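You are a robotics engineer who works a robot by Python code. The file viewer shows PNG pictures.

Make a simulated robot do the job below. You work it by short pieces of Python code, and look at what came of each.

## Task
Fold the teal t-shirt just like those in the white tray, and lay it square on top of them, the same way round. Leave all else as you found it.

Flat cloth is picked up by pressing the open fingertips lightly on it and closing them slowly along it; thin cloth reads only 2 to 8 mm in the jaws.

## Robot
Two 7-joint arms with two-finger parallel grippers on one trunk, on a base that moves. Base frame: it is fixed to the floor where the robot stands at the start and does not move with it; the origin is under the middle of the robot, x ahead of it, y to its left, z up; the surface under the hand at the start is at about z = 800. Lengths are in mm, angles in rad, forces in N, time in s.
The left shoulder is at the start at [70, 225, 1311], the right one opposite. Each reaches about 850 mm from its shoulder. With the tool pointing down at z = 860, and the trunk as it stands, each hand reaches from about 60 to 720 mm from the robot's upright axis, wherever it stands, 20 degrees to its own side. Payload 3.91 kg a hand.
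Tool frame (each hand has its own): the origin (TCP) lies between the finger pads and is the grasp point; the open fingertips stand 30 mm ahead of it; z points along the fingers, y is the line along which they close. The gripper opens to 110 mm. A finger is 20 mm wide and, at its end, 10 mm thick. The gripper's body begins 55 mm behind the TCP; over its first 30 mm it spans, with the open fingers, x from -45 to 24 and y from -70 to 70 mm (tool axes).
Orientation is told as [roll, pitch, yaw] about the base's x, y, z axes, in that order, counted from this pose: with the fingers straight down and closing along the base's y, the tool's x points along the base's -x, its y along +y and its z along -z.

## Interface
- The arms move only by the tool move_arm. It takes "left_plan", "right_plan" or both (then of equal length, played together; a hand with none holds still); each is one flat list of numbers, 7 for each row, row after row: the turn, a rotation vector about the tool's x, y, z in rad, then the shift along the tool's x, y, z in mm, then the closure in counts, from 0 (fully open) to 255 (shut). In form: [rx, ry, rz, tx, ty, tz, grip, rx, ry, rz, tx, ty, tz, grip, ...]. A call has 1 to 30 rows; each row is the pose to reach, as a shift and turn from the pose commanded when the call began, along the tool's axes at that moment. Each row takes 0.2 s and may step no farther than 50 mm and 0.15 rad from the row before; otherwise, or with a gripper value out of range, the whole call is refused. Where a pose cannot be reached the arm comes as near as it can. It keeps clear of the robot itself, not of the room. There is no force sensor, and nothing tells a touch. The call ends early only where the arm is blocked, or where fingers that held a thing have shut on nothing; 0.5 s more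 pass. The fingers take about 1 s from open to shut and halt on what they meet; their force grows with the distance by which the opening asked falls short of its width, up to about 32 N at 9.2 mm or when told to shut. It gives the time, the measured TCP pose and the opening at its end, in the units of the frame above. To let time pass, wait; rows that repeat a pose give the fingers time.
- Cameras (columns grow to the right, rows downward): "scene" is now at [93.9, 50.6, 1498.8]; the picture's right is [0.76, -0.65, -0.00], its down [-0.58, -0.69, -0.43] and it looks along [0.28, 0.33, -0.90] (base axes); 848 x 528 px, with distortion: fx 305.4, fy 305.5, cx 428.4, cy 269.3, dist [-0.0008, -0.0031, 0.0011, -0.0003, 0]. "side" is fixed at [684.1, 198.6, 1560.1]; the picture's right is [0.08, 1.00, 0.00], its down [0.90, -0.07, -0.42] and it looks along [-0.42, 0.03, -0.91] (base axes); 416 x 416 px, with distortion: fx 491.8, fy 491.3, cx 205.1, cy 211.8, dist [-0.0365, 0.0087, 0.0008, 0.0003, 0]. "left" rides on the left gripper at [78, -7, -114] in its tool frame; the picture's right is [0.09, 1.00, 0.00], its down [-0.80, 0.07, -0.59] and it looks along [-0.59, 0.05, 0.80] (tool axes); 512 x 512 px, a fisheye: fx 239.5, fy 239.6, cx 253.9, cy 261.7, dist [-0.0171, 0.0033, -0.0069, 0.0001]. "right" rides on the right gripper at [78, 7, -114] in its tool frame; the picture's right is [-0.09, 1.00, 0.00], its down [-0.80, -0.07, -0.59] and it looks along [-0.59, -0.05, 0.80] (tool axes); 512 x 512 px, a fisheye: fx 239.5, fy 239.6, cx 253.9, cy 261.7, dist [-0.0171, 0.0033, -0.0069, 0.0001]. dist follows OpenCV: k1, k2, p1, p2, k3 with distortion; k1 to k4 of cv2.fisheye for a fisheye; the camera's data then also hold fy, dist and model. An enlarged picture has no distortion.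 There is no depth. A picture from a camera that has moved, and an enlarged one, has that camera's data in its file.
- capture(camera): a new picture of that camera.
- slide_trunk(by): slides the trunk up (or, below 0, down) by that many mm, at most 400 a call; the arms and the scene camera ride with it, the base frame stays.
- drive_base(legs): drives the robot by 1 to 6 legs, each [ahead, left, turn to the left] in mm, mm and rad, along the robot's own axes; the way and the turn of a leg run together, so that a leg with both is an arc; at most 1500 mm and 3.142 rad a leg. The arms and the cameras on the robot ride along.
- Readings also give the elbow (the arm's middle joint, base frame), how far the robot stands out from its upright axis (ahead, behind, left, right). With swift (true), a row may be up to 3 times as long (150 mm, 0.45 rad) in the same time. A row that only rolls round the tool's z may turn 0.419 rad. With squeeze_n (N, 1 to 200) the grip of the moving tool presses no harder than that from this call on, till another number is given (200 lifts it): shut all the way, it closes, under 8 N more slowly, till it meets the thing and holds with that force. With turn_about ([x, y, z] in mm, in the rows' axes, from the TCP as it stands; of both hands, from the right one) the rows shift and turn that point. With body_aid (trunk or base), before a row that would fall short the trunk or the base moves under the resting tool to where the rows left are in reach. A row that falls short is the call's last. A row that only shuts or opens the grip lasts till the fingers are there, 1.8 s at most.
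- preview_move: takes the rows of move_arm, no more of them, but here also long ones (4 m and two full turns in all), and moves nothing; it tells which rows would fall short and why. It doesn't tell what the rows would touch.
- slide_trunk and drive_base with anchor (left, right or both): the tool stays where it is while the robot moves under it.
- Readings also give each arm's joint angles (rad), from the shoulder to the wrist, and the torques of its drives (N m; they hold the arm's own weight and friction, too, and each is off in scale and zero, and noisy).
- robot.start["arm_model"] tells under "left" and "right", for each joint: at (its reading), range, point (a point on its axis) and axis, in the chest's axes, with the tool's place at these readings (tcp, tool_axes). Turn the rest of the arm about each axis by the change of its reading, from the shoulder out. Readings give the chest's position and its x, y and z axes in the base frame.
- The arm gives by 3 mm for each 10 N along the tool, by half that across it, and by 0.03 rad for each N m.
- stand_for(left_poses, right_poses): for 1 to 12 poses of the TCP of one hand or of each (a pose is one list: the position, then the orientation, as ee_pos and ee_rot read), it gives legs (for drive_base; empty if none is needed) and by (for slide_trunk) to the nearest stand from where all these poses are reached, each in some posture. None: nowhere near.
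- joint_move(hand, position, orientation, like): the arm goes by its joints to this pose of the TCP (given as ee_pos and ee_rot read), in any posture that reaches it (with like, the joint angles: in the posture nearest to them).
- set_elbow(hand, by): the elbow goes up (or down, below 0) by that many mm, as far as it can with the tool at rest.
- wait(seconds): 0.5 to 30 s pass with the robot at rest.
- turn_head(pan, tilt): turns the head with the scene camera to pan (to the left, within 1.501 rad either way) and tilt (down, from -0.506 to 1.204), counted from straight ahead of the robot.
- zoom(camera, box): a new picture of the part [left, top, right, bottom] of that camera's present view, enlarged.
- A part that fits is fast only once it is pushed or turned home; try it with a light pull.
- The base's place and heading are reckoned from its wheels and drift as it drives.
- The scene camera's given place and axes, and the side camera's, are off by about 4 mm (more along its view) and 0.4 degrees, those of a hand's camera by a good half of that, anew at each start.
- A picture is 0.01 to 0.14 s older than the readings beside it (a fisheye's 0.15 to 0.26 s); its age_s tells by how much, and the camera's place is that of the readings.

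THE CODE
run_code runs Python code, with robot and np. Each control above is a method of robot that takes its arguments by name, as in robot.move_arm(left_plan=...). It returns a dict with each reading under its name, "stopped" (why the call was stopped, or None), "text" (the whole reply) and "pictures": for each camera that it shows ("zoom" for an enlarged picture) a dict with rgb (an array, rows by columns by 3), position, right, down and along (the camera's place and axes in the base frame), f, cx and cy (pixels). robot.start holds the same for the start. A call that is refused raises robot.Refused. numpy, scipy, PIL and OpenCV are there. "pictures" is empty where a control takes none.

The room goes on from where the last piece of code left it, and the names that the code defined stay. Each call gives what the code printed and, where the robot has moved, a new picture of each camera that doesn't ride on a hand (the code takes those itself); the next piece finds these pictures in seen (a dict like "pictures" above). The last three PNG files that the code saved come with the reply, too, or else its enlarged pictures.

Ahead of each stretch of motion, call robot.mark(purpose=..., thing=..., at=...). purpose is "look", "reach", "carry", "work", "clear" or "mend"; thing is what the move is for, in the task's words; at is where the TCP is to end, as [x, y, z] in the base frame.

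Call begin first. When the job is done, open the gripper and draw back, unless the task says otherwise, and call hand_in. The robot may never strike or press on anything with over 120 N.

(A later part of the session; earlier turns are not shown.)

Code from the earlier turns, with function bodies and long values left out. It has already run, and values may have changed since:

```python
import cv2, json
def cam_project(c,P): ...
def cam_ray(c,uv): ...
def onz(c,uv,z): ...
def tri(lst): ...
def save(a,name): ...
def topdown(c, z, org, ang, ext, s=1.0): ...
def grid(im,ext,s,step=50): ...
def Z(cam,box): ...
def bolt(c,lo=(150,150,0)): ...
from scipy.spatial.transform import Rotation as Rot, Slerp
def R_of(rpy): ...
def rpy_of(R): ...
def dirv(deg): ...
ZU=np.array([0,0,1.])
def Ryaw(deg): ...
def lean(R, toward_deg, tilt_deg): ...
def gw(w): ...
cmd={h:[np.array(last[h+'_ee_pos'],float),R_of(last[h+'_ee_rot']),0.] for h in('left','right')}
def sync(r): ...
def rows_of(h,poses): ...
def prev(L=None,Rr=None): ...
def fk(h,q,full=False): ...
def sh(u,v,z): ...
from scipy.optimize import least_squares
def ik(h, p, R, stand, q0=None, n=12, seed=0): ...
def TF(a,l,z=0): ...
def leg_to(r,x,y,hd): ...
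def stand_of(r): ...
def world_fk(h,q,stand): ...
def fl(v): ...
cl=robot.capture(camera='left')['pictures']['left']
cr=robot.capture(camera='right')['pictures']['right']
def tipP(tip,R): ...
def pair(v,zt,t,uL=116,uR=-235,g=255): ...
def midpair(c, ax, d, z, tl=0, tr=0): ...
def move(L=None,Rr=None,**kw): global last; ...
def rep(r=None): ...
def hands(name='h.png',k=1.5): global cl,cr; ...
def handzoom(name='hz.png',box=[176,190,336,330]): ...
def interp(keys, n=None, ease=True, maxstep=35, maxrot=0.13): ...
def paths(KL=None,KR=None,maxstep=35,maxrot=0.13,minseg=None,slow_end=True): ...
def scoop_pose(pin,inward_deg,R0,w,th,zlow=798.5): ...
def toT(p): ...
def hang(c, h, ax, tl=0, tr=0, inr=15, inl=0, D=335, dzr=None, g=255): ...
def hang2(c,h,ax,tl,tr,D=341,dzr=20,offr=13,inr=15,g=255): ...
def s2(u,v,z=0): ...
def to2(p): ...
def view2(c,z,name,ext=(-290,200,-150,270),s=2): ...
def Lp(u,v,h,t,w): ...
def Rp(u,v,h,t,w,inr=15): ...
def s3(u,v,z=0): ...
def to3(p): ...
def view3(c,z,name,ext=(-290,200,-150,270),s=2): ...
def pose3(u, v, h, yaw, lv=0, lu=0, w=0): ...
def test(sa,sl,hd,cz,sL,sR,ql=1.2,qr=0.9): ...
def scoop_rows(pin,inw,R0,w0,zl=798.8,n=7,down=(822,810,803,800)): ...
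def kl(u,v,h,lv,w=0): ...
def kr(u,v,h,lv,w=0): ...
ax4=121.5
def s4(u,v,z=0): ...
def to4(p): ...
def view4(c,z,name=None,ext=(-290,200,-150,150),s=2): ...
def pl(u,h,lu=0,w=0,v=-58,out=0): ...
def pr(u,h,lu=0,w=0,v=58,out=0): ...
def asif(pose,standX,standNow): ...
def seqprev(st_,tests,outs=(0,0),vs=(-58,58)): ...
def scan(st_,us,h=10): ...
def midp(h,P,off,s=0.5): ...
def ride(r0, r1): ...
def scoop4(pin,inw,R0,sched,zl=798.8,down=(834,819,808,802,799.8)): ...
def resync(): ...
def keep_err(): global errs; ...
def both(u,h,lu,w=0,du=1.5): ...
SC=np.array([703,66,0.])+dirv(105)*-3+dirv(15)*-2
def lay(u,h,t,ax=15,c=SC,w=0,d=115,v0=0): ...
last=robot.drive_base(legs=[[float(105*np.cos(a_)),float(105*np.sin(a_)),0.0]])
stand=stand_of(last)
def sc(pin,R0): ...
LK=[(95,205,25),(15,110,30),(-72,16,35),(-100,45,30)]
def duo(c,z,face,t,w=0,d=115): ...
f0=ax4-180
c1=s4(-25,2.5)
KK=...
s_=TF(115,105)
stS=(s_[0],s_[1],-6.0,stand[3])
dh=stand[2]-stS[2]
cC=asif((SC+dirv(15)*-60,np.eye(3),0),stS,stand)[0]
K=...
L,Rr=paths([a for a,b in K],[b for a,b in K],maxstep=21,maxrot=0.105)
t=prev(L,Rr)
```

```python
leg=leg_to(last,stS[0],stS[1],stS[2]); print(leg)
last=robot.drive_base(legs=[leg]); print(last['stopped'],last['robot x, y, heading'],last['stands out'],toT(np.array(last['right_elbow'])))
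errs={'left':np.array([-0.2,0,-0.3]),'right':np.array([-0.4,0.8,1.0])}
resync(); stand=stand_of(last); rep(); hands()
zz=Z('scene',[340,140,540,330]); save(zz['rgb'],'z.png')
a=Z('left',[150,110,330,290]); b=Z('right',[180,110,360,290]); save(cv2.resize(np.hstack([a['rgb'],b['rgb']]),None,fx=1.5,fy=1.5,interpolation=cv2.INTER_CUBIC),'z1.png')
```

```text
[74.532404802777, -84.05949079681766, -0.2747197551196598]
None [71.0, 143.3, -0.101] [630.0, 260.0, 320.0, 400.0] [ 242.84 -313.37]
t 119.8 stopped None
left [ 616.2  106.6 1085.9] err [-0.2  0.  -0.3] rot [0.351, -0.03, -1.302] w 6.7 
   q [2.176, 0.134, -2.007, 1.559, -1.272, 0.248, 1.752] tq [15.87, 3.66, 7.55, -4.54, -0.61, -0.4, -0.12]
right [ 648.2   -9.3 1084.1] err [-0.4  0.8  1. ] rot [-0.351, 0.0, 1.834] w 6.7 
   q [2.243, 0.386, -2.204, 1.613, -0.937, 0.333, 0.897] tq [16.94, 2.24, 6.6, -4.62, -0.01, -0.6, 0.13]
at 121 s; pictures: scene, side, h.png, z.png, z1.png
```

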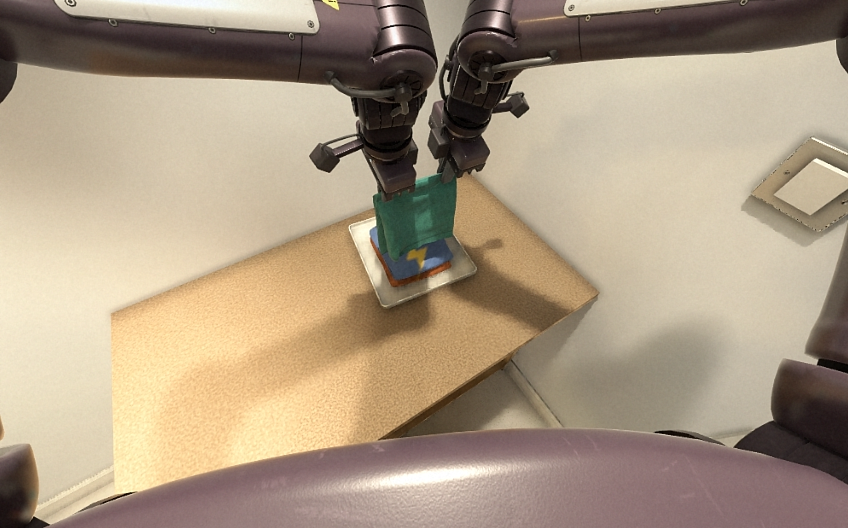

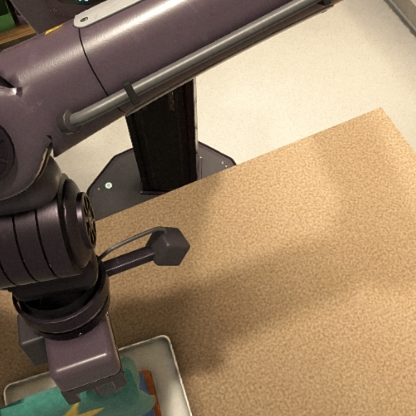

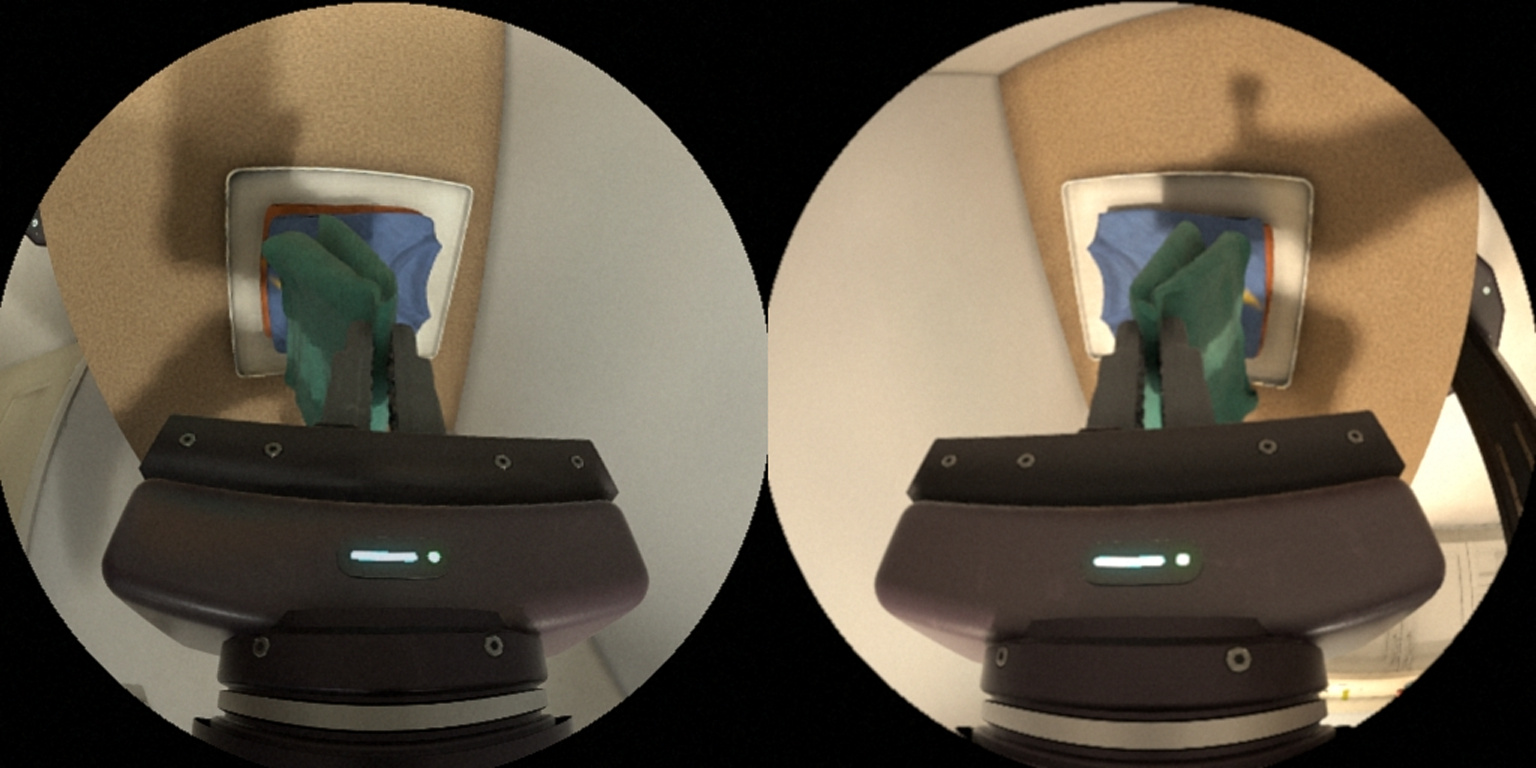

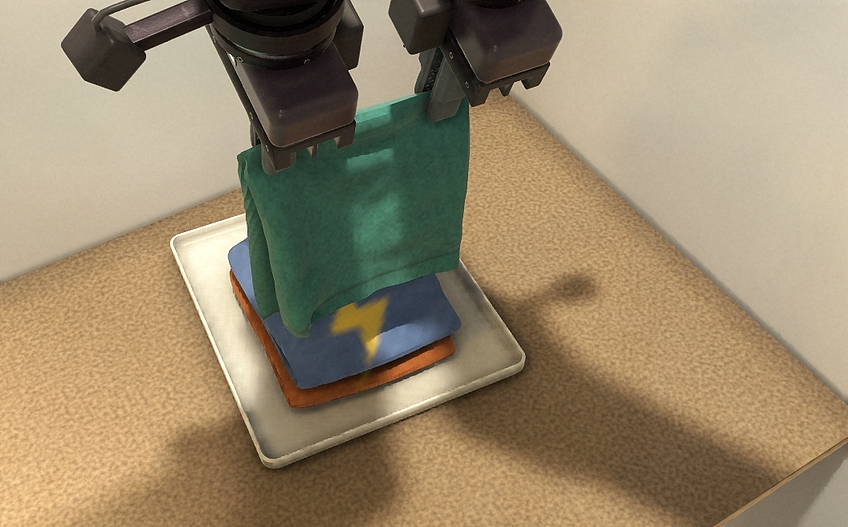

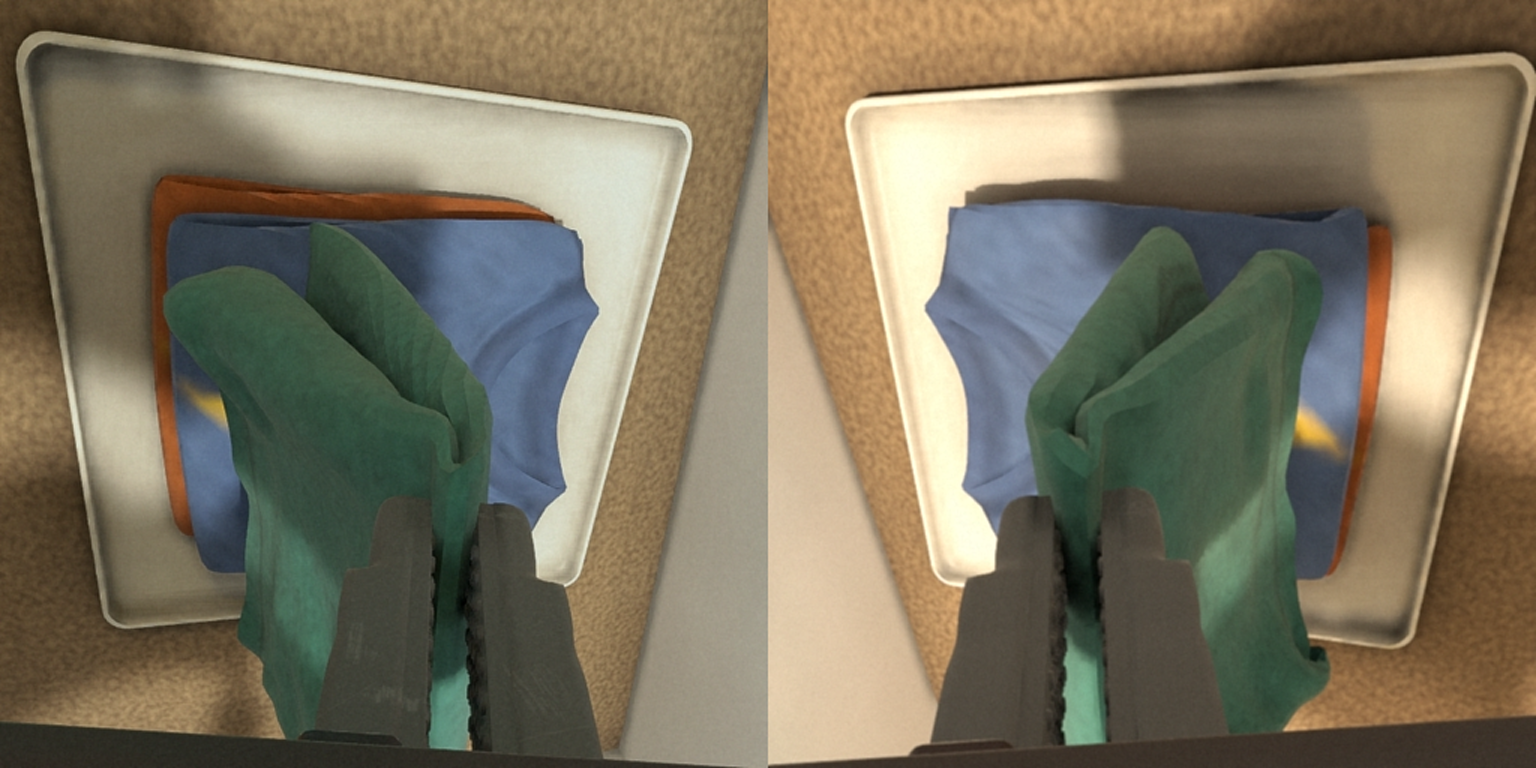

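```python
S=seen['scene']
for uv in [(750,197),(812,137),(800,232)]:
    d=cam_ray(S,[uv])[0]; n=dirv(109.9); t_=(-502-S['position']@n)/(d@n); p=S['position']+d*t_; print('switch',toT(p),round(p[2]))
print('table right corners',toT(onz(S,[(598,295)],800)[0]),toT(onz(S,[(111,313)],800)[0]))
SC0=np.array([703,66,0.])
def toS(p): d=np.asarray(p)-SC0; return np.array([d@dirv(15),d@dirv(105),p[2]])
q=lambda x,y:(x/1.5,y/1.5); q2=lambda x,y:((x-768)/1.5,y/1.5)
print('collar L',(lambda r:(toS(r[0]),r[1]))(tri([(a,q(598,312)),(b,q2(962,487))])))
print('collar R',(lambda r:(toS(r[0]),r[1]))(tri([(a,q(566,487)),(b,q2(925,307))])))
print('hem L',(lambda r:(toS(r[0]),r[1]))(tri([(a,q(166,310)),(b,q2(1327,660)),(zz,(303,336))])))
print('hem R',(lambda r:(toS(r[0]),r[1]))(tri([(a,q(240,640)),(b,q2(1310,262)),(zz,(458,268))])))
print('shoulder L',(lambda r:(toS(r[0]),r[1]))(tri([(a,q(318,224)),(zz,(258,314))])))
for h in cmd: print(h,toS(cmd[h][0]+30*cmd[h][1][:,2]))
e=(-170,170,-170,170)
save(np.hstack([grid(topdown(c,836,SC0,np.radians(15),e,1.5),e,1.5) for c in (a,b,zz)]),'a1.png')
```

```text
switch [ 271.41 -502.  ] 1147
switch [ 273.88 -502.  ] 1236
switch [ 203.02 -502.  ] 1141
table right corners [ 332.25 -494.75] [883.31 501.36]
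collar L (array([ 94.  ,  43.17, 833.87]), [0.6, 0.6])
collar R (array([ 96.83, -47.87, 833.36]), [0.6, 0.6])
hem L (array([-104.26,   67.27,  917.09]), [1.8, 3.6, 4.9])
hem R (array([-85.51, -75.45, 901.58]), [2.7, 2.3, 3.4])
shoulder L (array([-55.99,  90.16, 905.62]), [1.5, 1.5])
left [ -62.82   60.86 1058.04]
right [ -61.93  -59.41 1054.93]
at 121 s; pictures: a1.png
```

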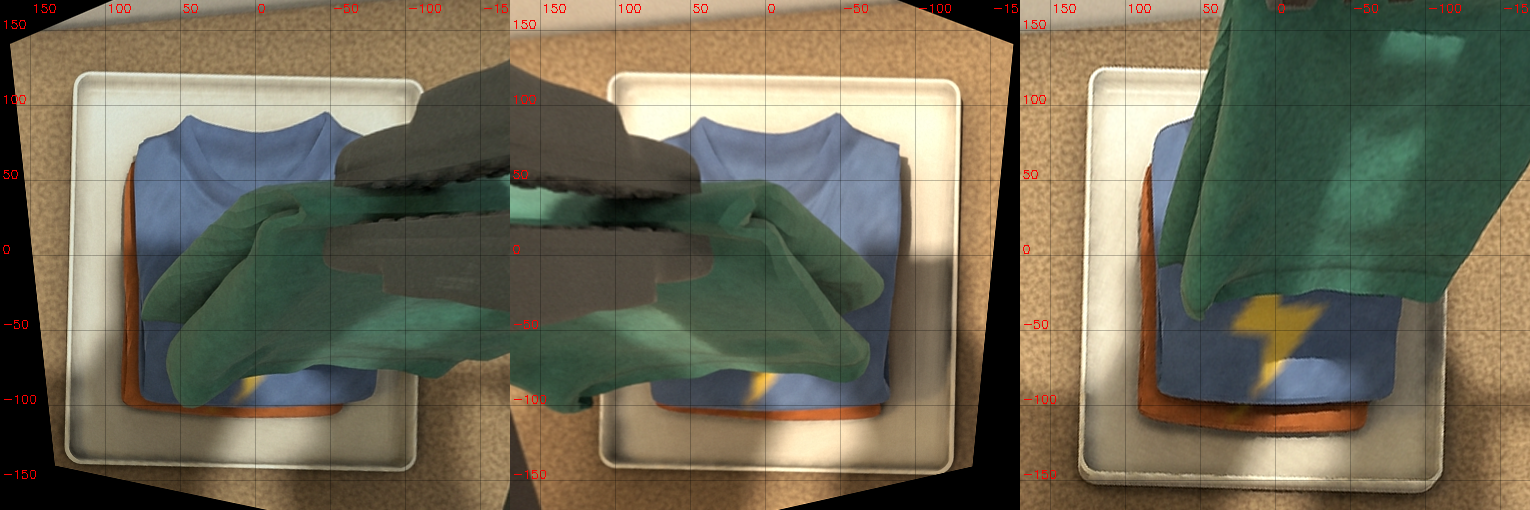

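```python
SC=SC0+dirv(105)*-2.5
def ikfix(h,p,R,stand,q0,j,val):
    Rb=Rot.from_euler('z',stand[2],degrees=True).as_matrix()
    pc=Rb.T@(np.asarray(p)-np.array([stand[0],stand[1],stand[3]]))-np.array([3,3,0]); Rc=Rb.T@R
    def f(q):
        T,A=fk(h,q); return np.r_[(T-pc),200*Rot.from_matrix(A@Rc.T).as_rotvec(),300*(q[j]-val)]
    s=least_squares(f,q0,max_nfev=60); return s.x,np.linalg.norm(s.fun)
def lay(u,h,t,ax=15,w=0,d=114,v0=0):
    RL=lean(Ryaw(ax-90),ax,t);RR=lean(Ryaw(ax+90),ax,t); p=SC+dirv(ax)*u+dirv(ax+90)*v0+ZU*(837+h)
    return (tipP(p+dirv(ax+90)*d/2,RL),RL,gw(w)),(tipP(p-dirv(ax+90)*d/2,RR),RR,gw(w))
print(stand,toT(np.array(stand[:2]+(0,))))
for k in [(-75,16,33),(-75,16,25),(-105,50,20)]:
    pz=lay(*k)[1]; q=np.array([1.6,0.6,-2.0,1.7,-0.9,-0.3,0.7])
    for j3 in (-2.4,-2.2,-2.0,-1.8,-1.5):
        q,e=ikfix('right',pz[0],pz[1],stand,q,2,j3); el=world_fk('right',q,stand)[2][3]
        print(k,j3,round(e,1),q,toT(el).round(),round(el[2]))
el=world_fk('right',np.array(last['right_joint angles']),stand)[2][3]; print('now',toT(el),el[2],last['right_elbow'])
```

```text
(71.0, 143.3, np.float64(-5.786873730821315), 1231.0) [115.54 110.58]
(-75, 16, 33) -2.4 0.0 [ 1.84  0.45 -2.4   1.72 -0.46 -0.29  0.83] [ 272. -347.] 1291
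(-75, 16, 33) -2.2 0.0 [ 1.71  0.56 -2.2   1.71 -0.58 -0.35  0.69] [ 253. -367.] 1256
(-75, 16, 33) -2.0 0.0 [ 1.57  0.64 -2.    1.7  -0.67 -0.4   0.58] [ 237. -379.] 1222
(-75, 16, 33) -1.8 0.0 [ 1.42  0.68 -1.8   1.69 -0.75 -0.46  0.47] [ 223. -384.] 1190
(-75, 16, 33) -1.5 0.0 [ 1.19  0.71 -1.5   1.68 -0.85 -0.56  0.33] [ 205. -382.] 1144
(-75, 16, 25) -2.4 0.0 [ 1.87  0.37 -2.4   1.63 -0.57 -0.1   0.89] [ 288. -329.] 1301
(-75, 16, 25) -2.2 0.0 [ 1.75  0.47 -2.2   1.61 -0.71 -0.17  0.76] [ 273. -351.] 1268
(-75, 16, 25) -2.0 0.0 [ 1.61  0.55 -2.    1.6  -0.82 -0.24  0.65] [ 260. -364.] 1234
(-75, 16, 25) -1.8 0.0 [ 1.47  0.59 -1.8   1.58 -0.92 -0.33  0.55] [ 248. -370.] 1202
(-75, 16, 25) -1.5 0.0 [ 1.26  0.61 -1.5   1.55 -1.05 -0.46  0.41] [ 234. -369.] 1155
(-105, 50, 20) -2.4 0.0 [ 1.99  0.4  -2.4   1.73 -0.66  0.01  0.94] [ 272. -330.] 1334
(-105, 50, 20) -2.2 0.0 [ 1.86  0.5  -2.2   1.71 -0.82 -0.07  0.83] [ 260. -354.] 1298
(-105, 50, 20) -2.0 0.0 [ 1.72  0.58 -2.    1.69 -0.96 -0.15  0.73] [ 251. -368.] 1263
(-105, 50, 20) -1.8 0.0 [ 1.58  0.62 -1.8   1.67 -1.07 -0.23  0.65] [ 243. -376.] 1229
(-105, 50, 20) -1.5 0.0 [ 1.36  0.64 -1.5   1.64 -1.23 -0.37  0.55] [ 234. -376.] 1179
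now [ 244.59 -310.19] 1398.8747908411453 [335.0, -212.0, 1399.0]
at 121 s; pictures: none, as the robot has not moved
```

```python
K=[lay(20,215,27,v0=-2),lay(92,200,32,v0=-4),lay(100,172,32,v0=-4)]
L,Rr=paths([a for a,b in K],[b for a,b in K],maxstep=20)
K2=[lay(85,152,31,v0=-4),lay(45,143,30,v0=-4),lay(0,124,29,v0=-3),lay(-40,87,28,v0=-2),lay(-66,48,28,v0=-1),lay(-77,16,28)]
t=prev(L+[a for a,b in K2],Rr+[b for a,b in K2]); print(len(L),t)
def look_stack():
    global a,b,zz
    zz=Z('scene',[340,160,520,320]); save(zz['rgb'],'z.png')
    hands()
    a=Z('left',[150,110,350,310]); b=Z('right',[160,110,360,310]); save(cv2.resize(np.hstack([a['rgb'],b['rgb']]),None,fx=1.5,fy=1.5,interpolation=cv2.INTER_CUBIC),'z1.png')
    print('elbow',toT(np.array(last['right_elbow'])),last['right_elbow'][2],last['stands out'])
    for h in cmd: print(h,toS(np.array(last[h+'_ee_pos'])+30*R_of(last[h+'_ee_rot'])[:,2]))
if t.startswith('every'):
    robot.mark(purpose='carry',thing='teal t-shirt',at=fl(K2[-1][0][0]))
    move(L,Rr); rep(); look_stack()
```

```text
11 every row is in reach
t 123.4 stopped None
left [ 771.7  137.7 1034.4] err [ 0.53  1.15 -0.04] rot [0.559, 0.002, -1.309] w 6.7 
   q [1.944, -0.016, -2.215, 1.023, -1.105, 0.094, 1.435] tq [19.77, 1.95, 5.92, -4.98, 0.1, -0.64, -0.18]
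right [ 800.4   28.7 1035.1] err [-0.27  2.27  0.66] rot [-0.562, 0.002, 1.836] w 6.7 
   q [1.899, 0.098, -2.206, 0.967, -0.74, 0.269, 0.719] tq [20.99, 2.79, 6.06, -4.42, 0.8, -0.49, 0.08]
elbow [ 331.79 -261.55] 1316.0 [770.0, 260.0, 290.0, 320.0]
left [ 100.83   51.53 1008.97]
right [ 100.41  -61.23 1009.71]
at 124 s; pictures: scene, side, z.png, h.png, z1.png
```

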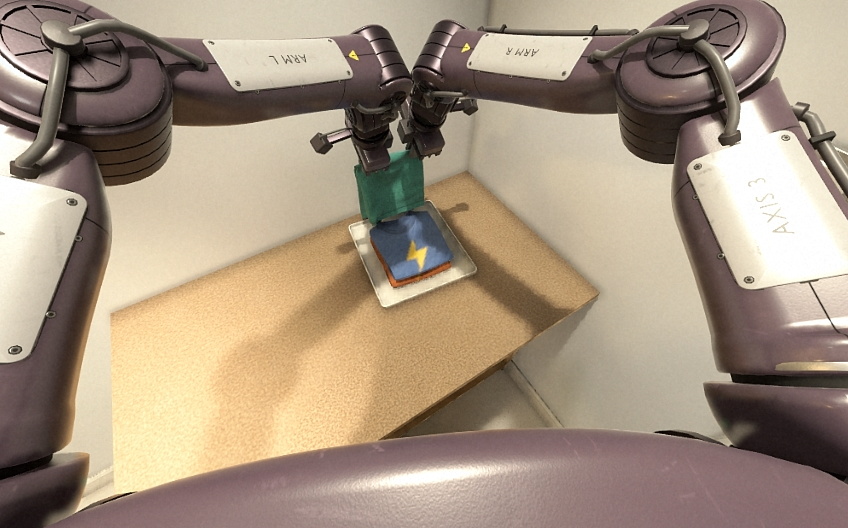

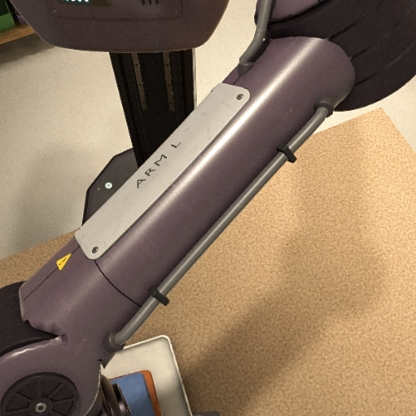

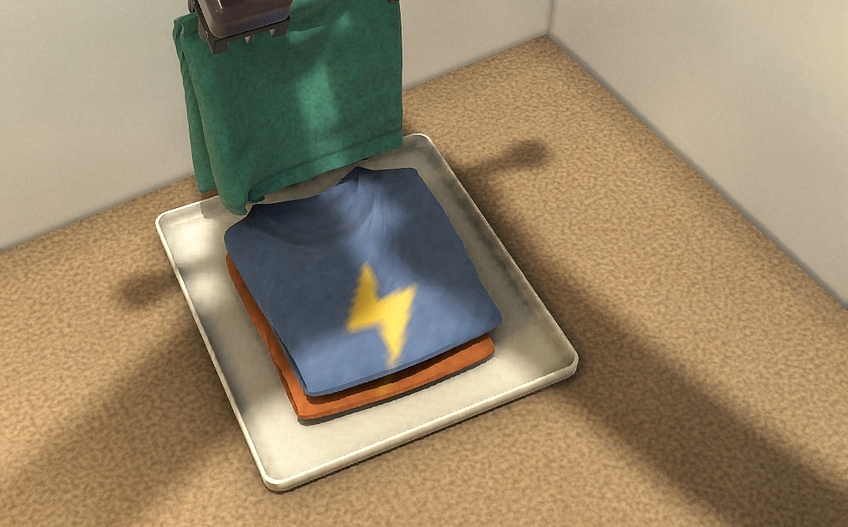

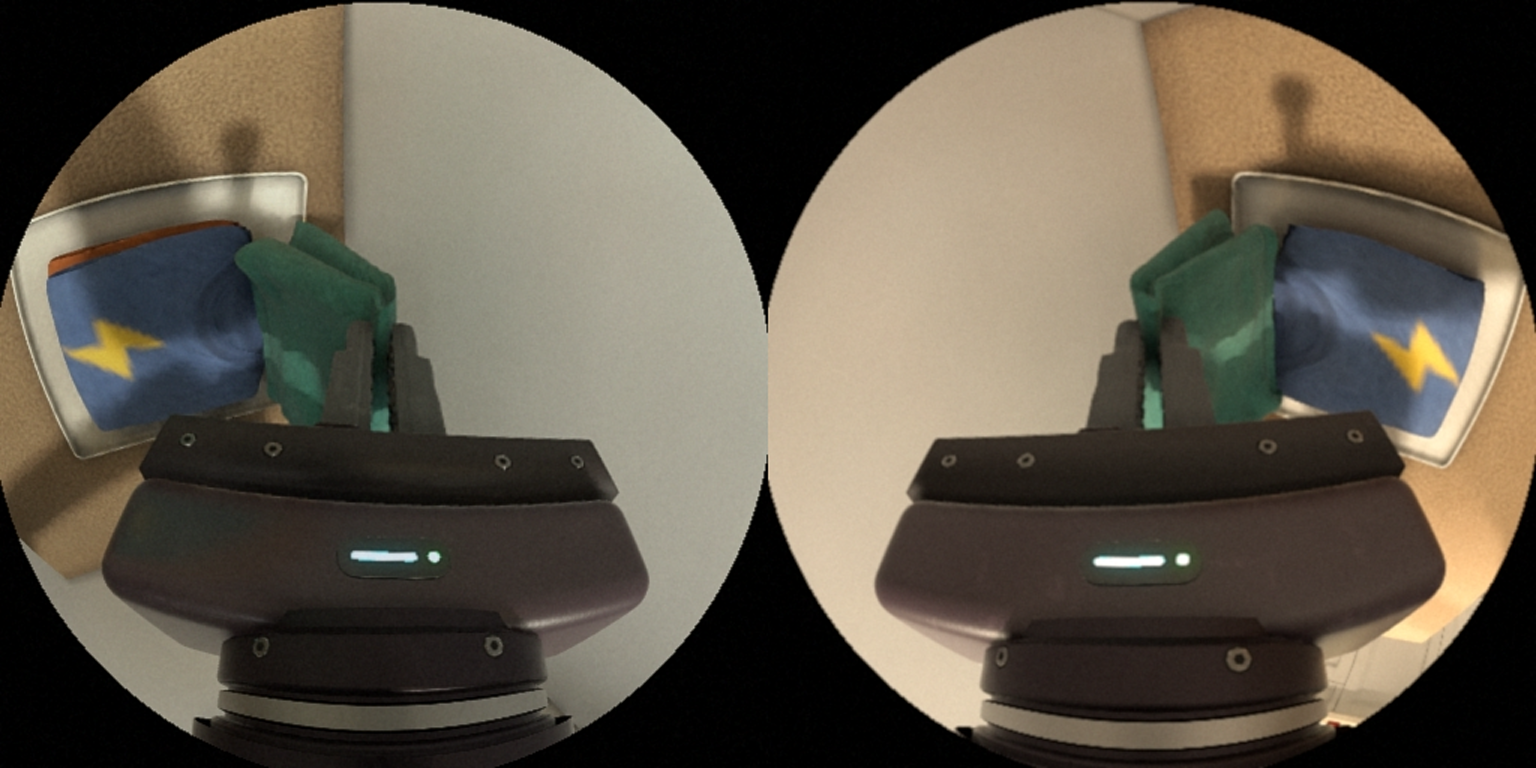

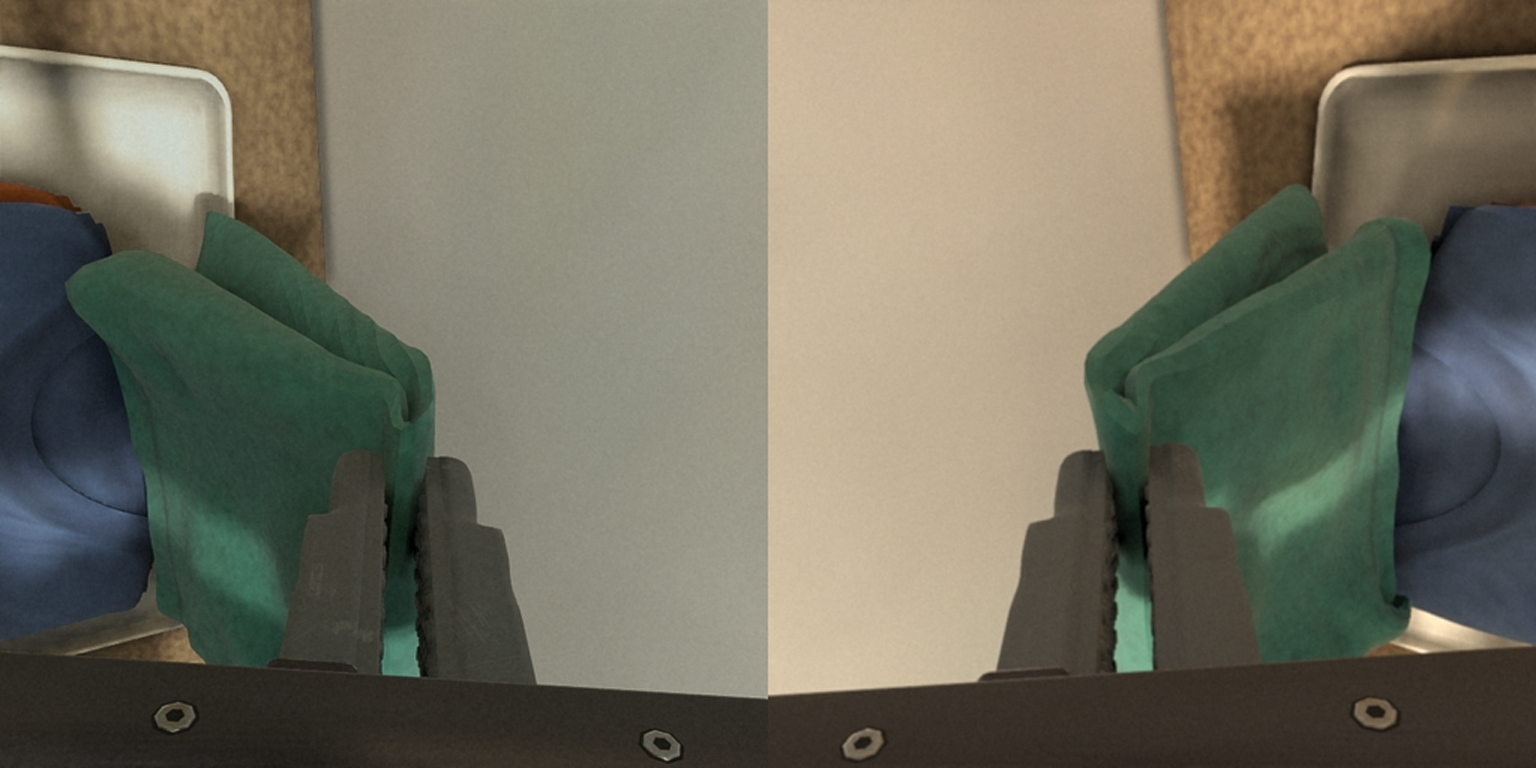

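```python
T_=lambda l:(lambda r:(toS(r[0]),r[1]))(tri(l))
print('hem L',T_([(a,q(70,295)),(b,q2(1408,607)),(zz,(243,214))])) if callable(q) else None
qa=lambda x,y:(x/1.5,y/1.5); qb=lambda x,y:((x-768)/1.5,y/1.5)
print('hem L',T_([(a,qa(70,295)),(b,qb(1408,607)),(zz,(243,214))]))
print('hem R',T_([(a,qa(160,612)),(b,qb(1425,232)),(zz,(401,146))]))
print('shoulder L',T_([(a,qa(208,213)),(zz,(201,193))]))
```

```text
hem L (array([ 62.87,  60.27, 865.27]), [1.5, 3.4, 4.5])
hem R (array([ 80.17, -82.37, 859.  ]), [2.4, 4.7, 5.4])
shoulder L (array([113.86,  81.63, 854.18]), [1.3, 1.3])
at 124 s; pictures: none, as the robot has not moved
```

```python
K2=[lay(95,152,31,v0=-4),lay(70,144,30,v0=-4),lay(33,136,29,v0=-4),lay(-5,118,28,v0=-3)]
L,Rr=paths([a_ for a_,b_ in K2],[b_ for a_,b_ in K2],maxstep=16)
t=prev(L,Rr); print(len(L),t)
if t.startswith('every'):
    move(L,Rr); rep(); look_stack()
```

```text
9 every row is in reach
t 126.5 stopped None
left [670.9 111.6 980.8] err [-0.34  0.79 -0.69] rot [0.485, -0.002, -1.309] w 6.7 
   q [1.929, 0.047, -2.124, 1.391, -1.164, -0.044, 1.7] tq [16.86, 1.79, 7.44, -4.21, -0.21, -0.36, -0.19]
right [700.4   2.5 982.8] err [-0.34  1.81  1.31] rot [-0.487, -0.003, 1.834] w 6.7 
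   q [1.932, 0.363, -2.171, 1.47, -0.775, 0.038, 0.801] tq [18.0, 0.99, 7.56, -3.75, 0.56, -0.25, 0.04]
elbow [ 283.35 -324.84] 1322.0 [670.0, 260.0, 290.0, 400.0]
left [ -5.22  52.3  954.26]
right [ -4.91 -60.56 956.29]
at 127 s; pictures: scene, side, z.png, h.png, z1.png
```

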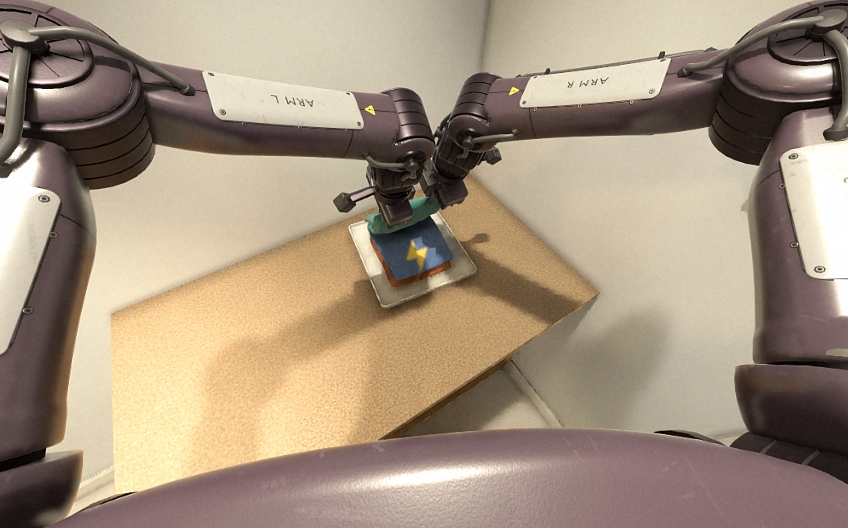

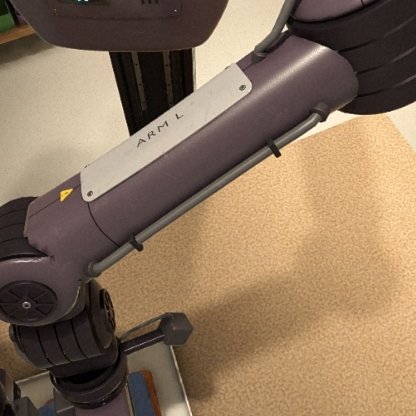

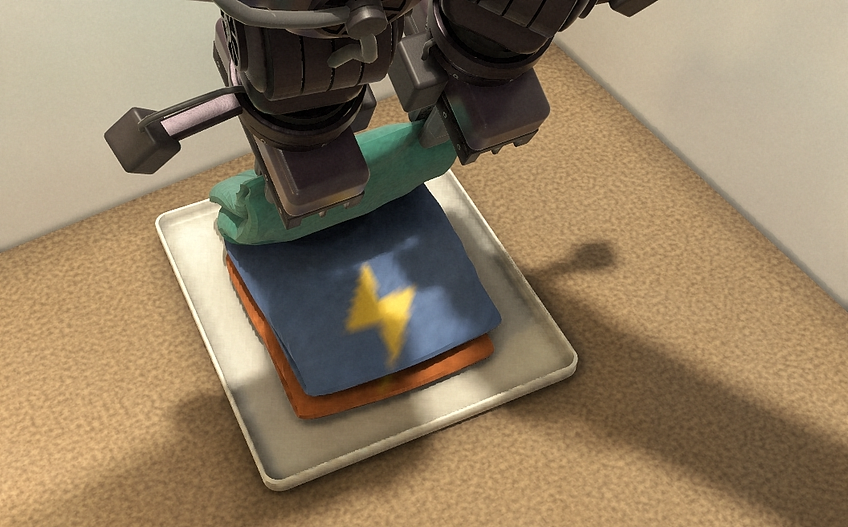

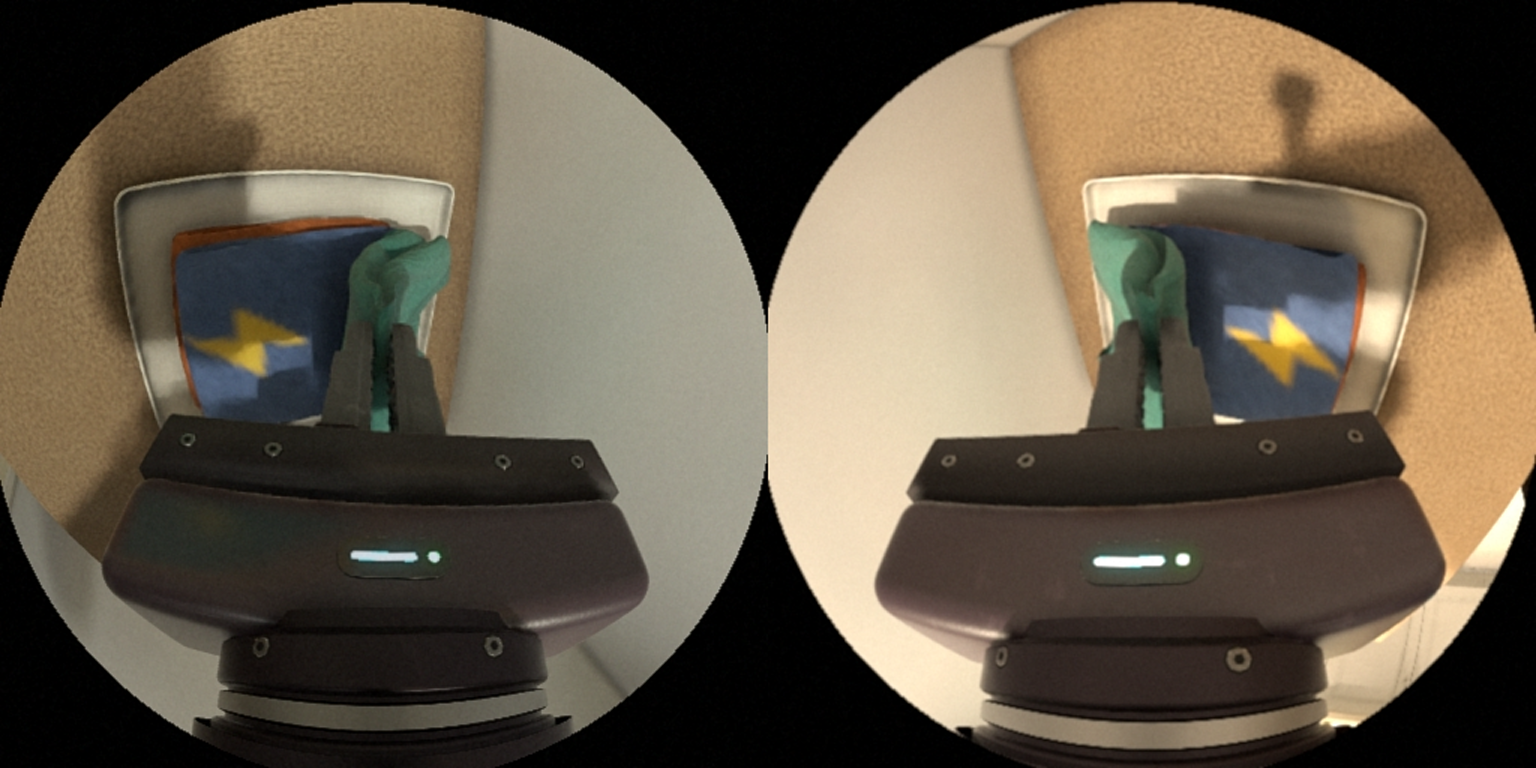

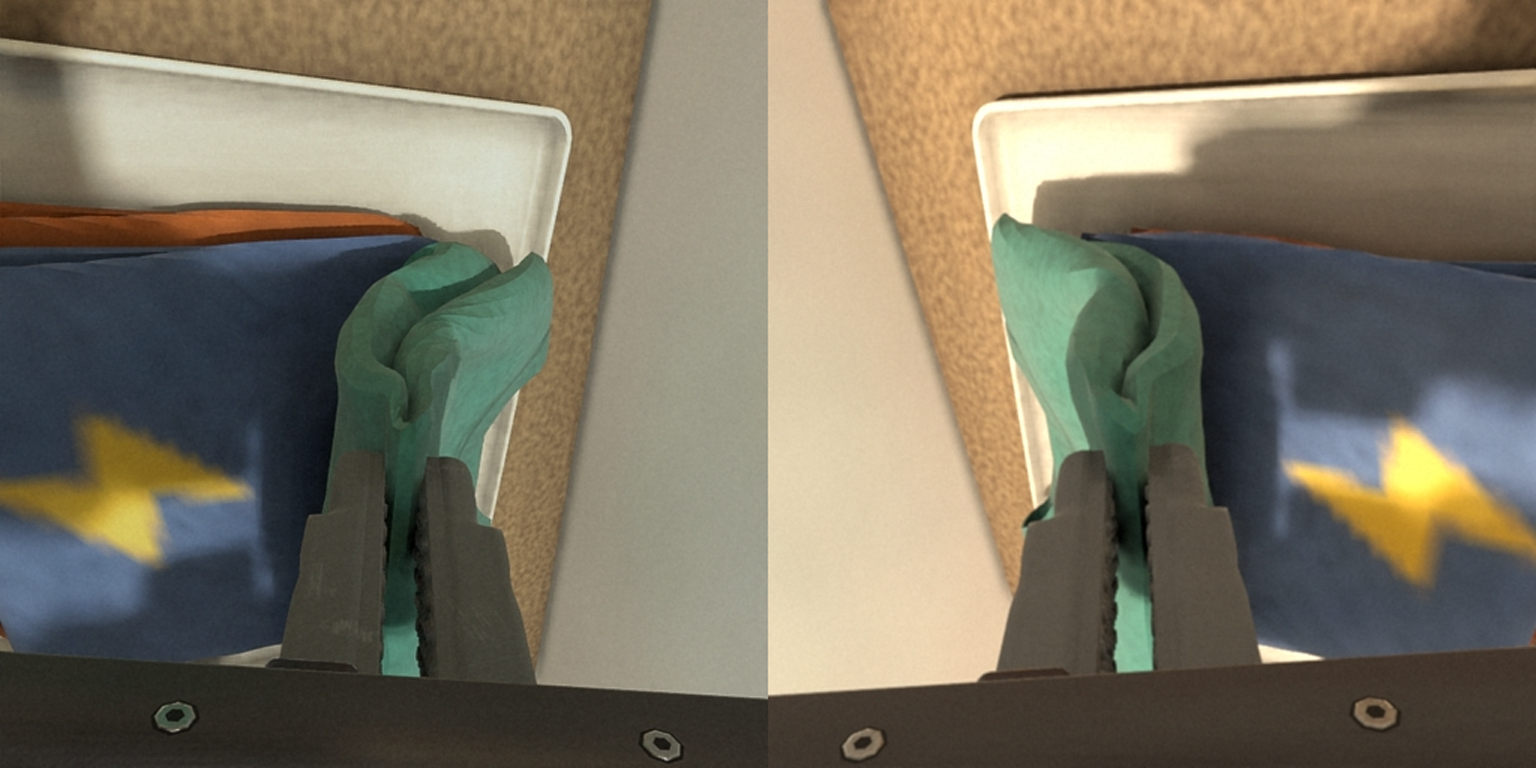

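```python
K2=[lay(-42,84,28,v0=-2.5),lay(-66,48,28,v0=-2),lay(-76,22,28,v0=-1.5)]
L,Rr=paths([a_ for a_,b_ in K2],[b_ for a_,b_ in K2],maxstep=15)
t=prev(L,Rr); print(len(L),t)
if t.startswith('every'):
    move(L,Rr); rep(); look_stack()
    e=(-170,170,-170,170)
    save(np.hstack([grid(topdown(c,852,SC0,np.radians(15),e,2),e,2) for c in (cl,cr)]),'a1.png')
```

```text
10 every row is in reach
t 129.7 stopped None
left [601.4  94.6 885.7] err [-0.87  0.72  0.21] rot [0.487, -0.002, -1.311] w 6.9 
   q [1.773, -0.031, -2.178, 1.504, -1.126, -0.227, 1.908] tq [14.98, 0.92, 7.28, -2.92, -0.49, -0.29, -0.13]
right [631.  -14.6 887.1] err [-0.77  1.64  1.61] rot [-0.489, -0.002, 1.834] w 6.9 
   q [1.738, 0.527, -2.155, 1.682, -0.702, -0.253, 0.742] tq [15.48, 1.43, 7.6, -1.01, 0.53, -0.16, 0.06]
elbow [ 258.63 -363.75] 1264.0 [610.0, 260.0, 290.0, 440.0]
left [-76.7   53.84 859.19]
right [-76.32 -59.15 860.62]
at 130 s; pictures: scene, side, h.png, z1.png, a1.png
```

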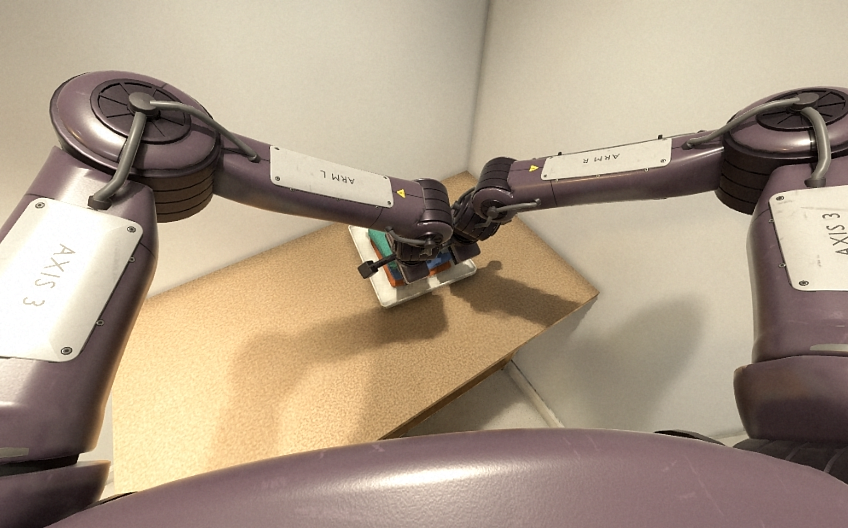

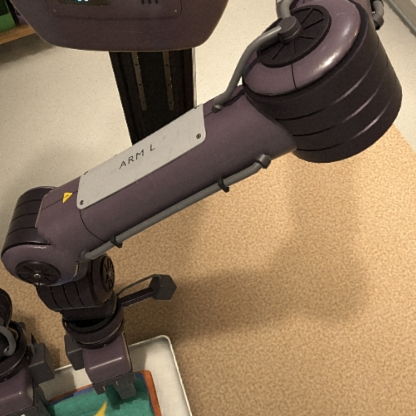

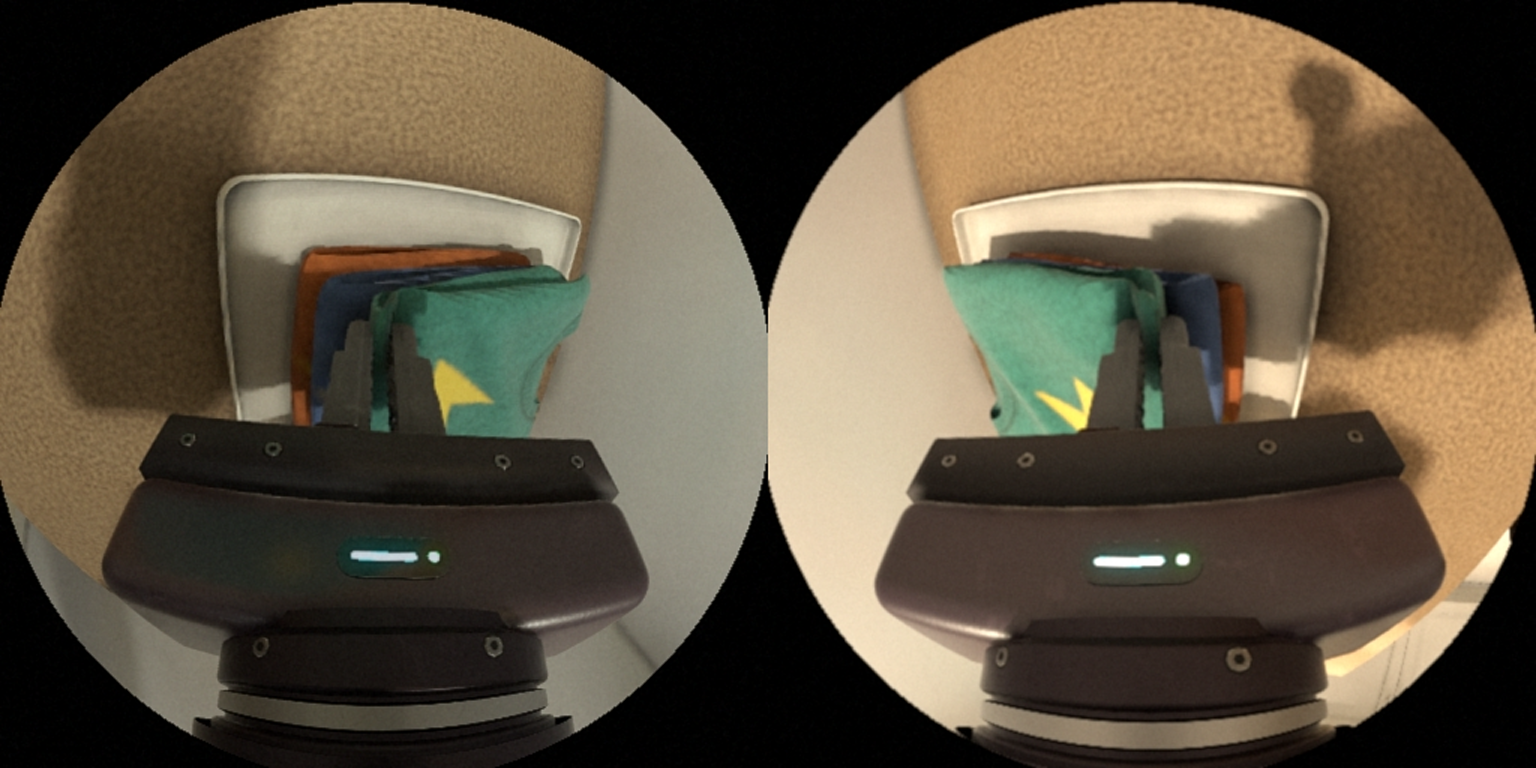

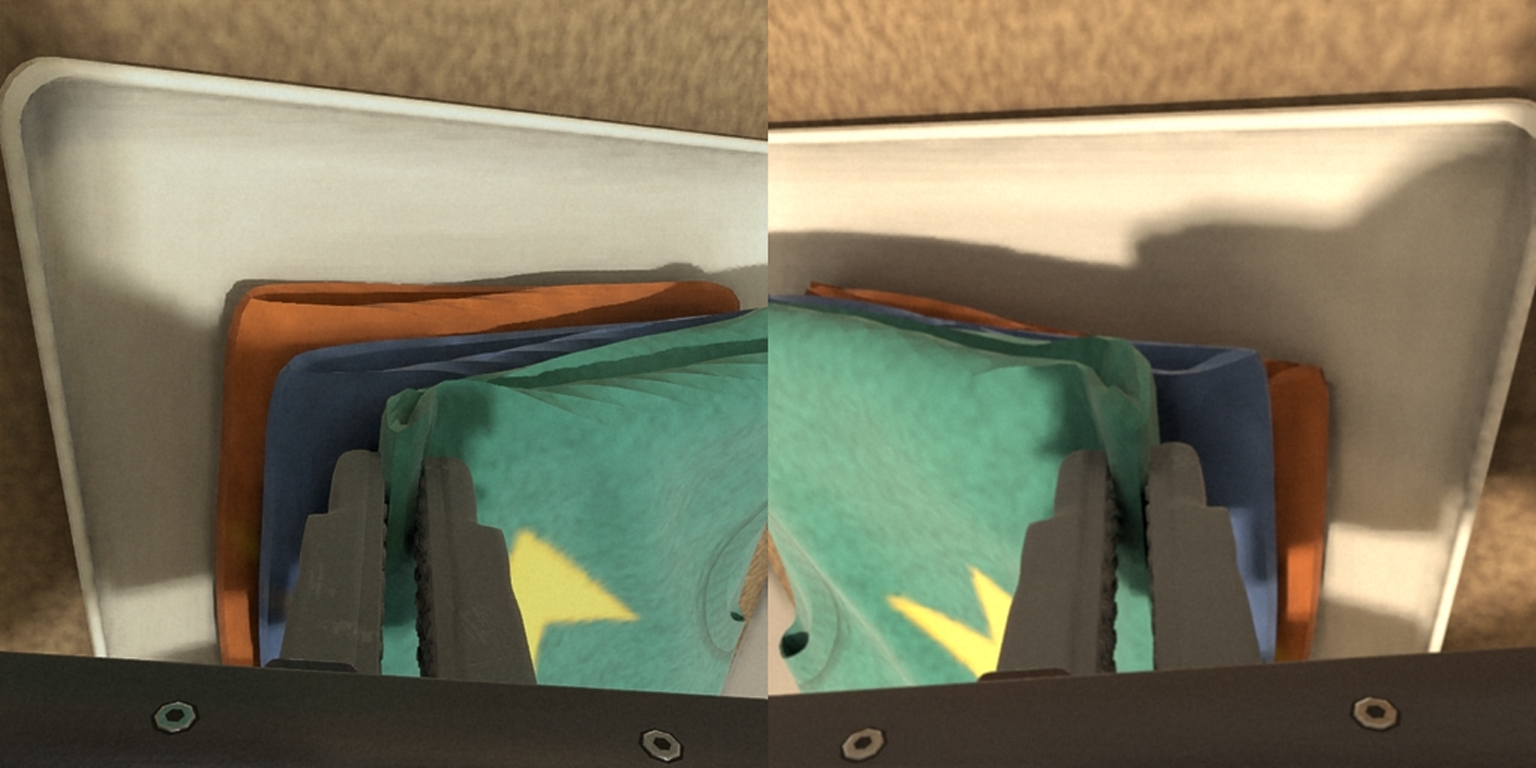

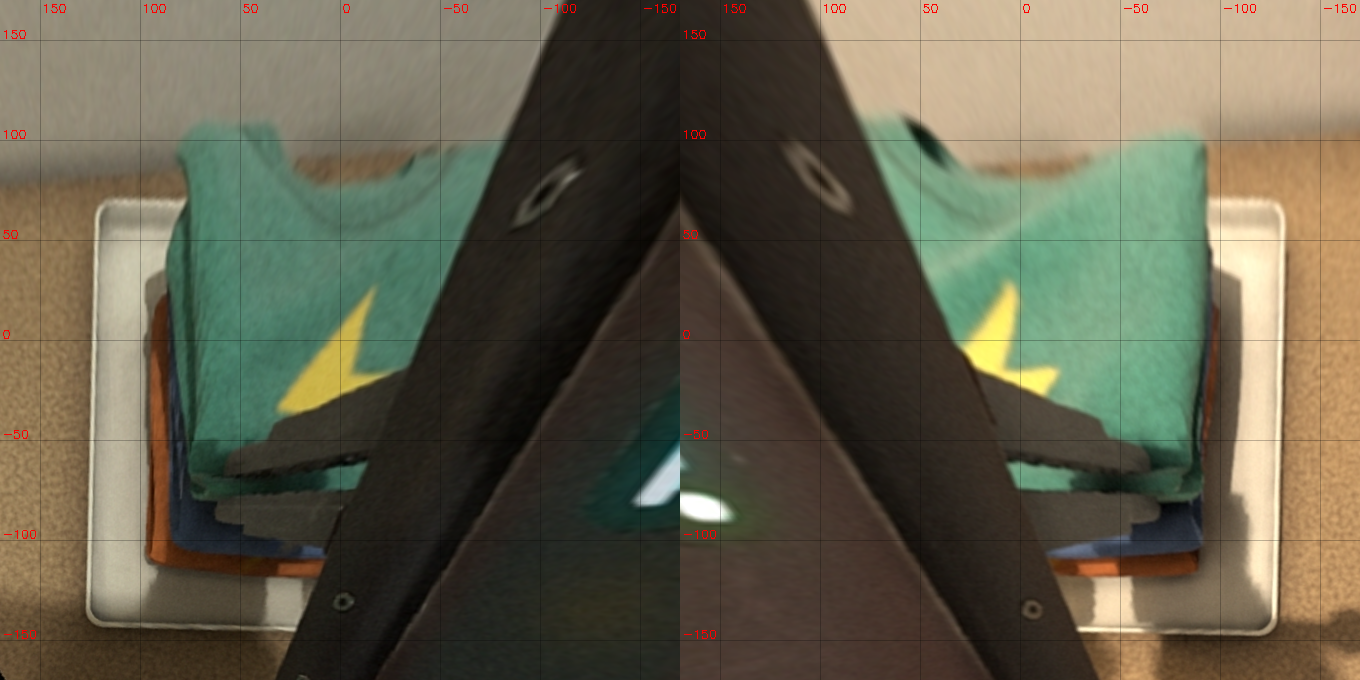

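```python
a=Z('left',[290,150,430,300]); b=Z('right',[90,150,230,300]); save(cv2.resize(np.hstack([a['rgb'],b['rgb']]),None,fx=1.5,fy=1.5,interpolation=cv2.INTER_CUBIC),'z1.png')
save(cv2.resize(Z('scene',[350,205,440,295])['rgb'],None,fx=1.3,fy=1.3),'z.png')
save(cv2.resize(Z('side',[20,340,180,416])['rgb'],None,fx=2,fy=2),'z2.png')
```

```text
at 130 s; pictures: z1.png, z.png, z2.png
```

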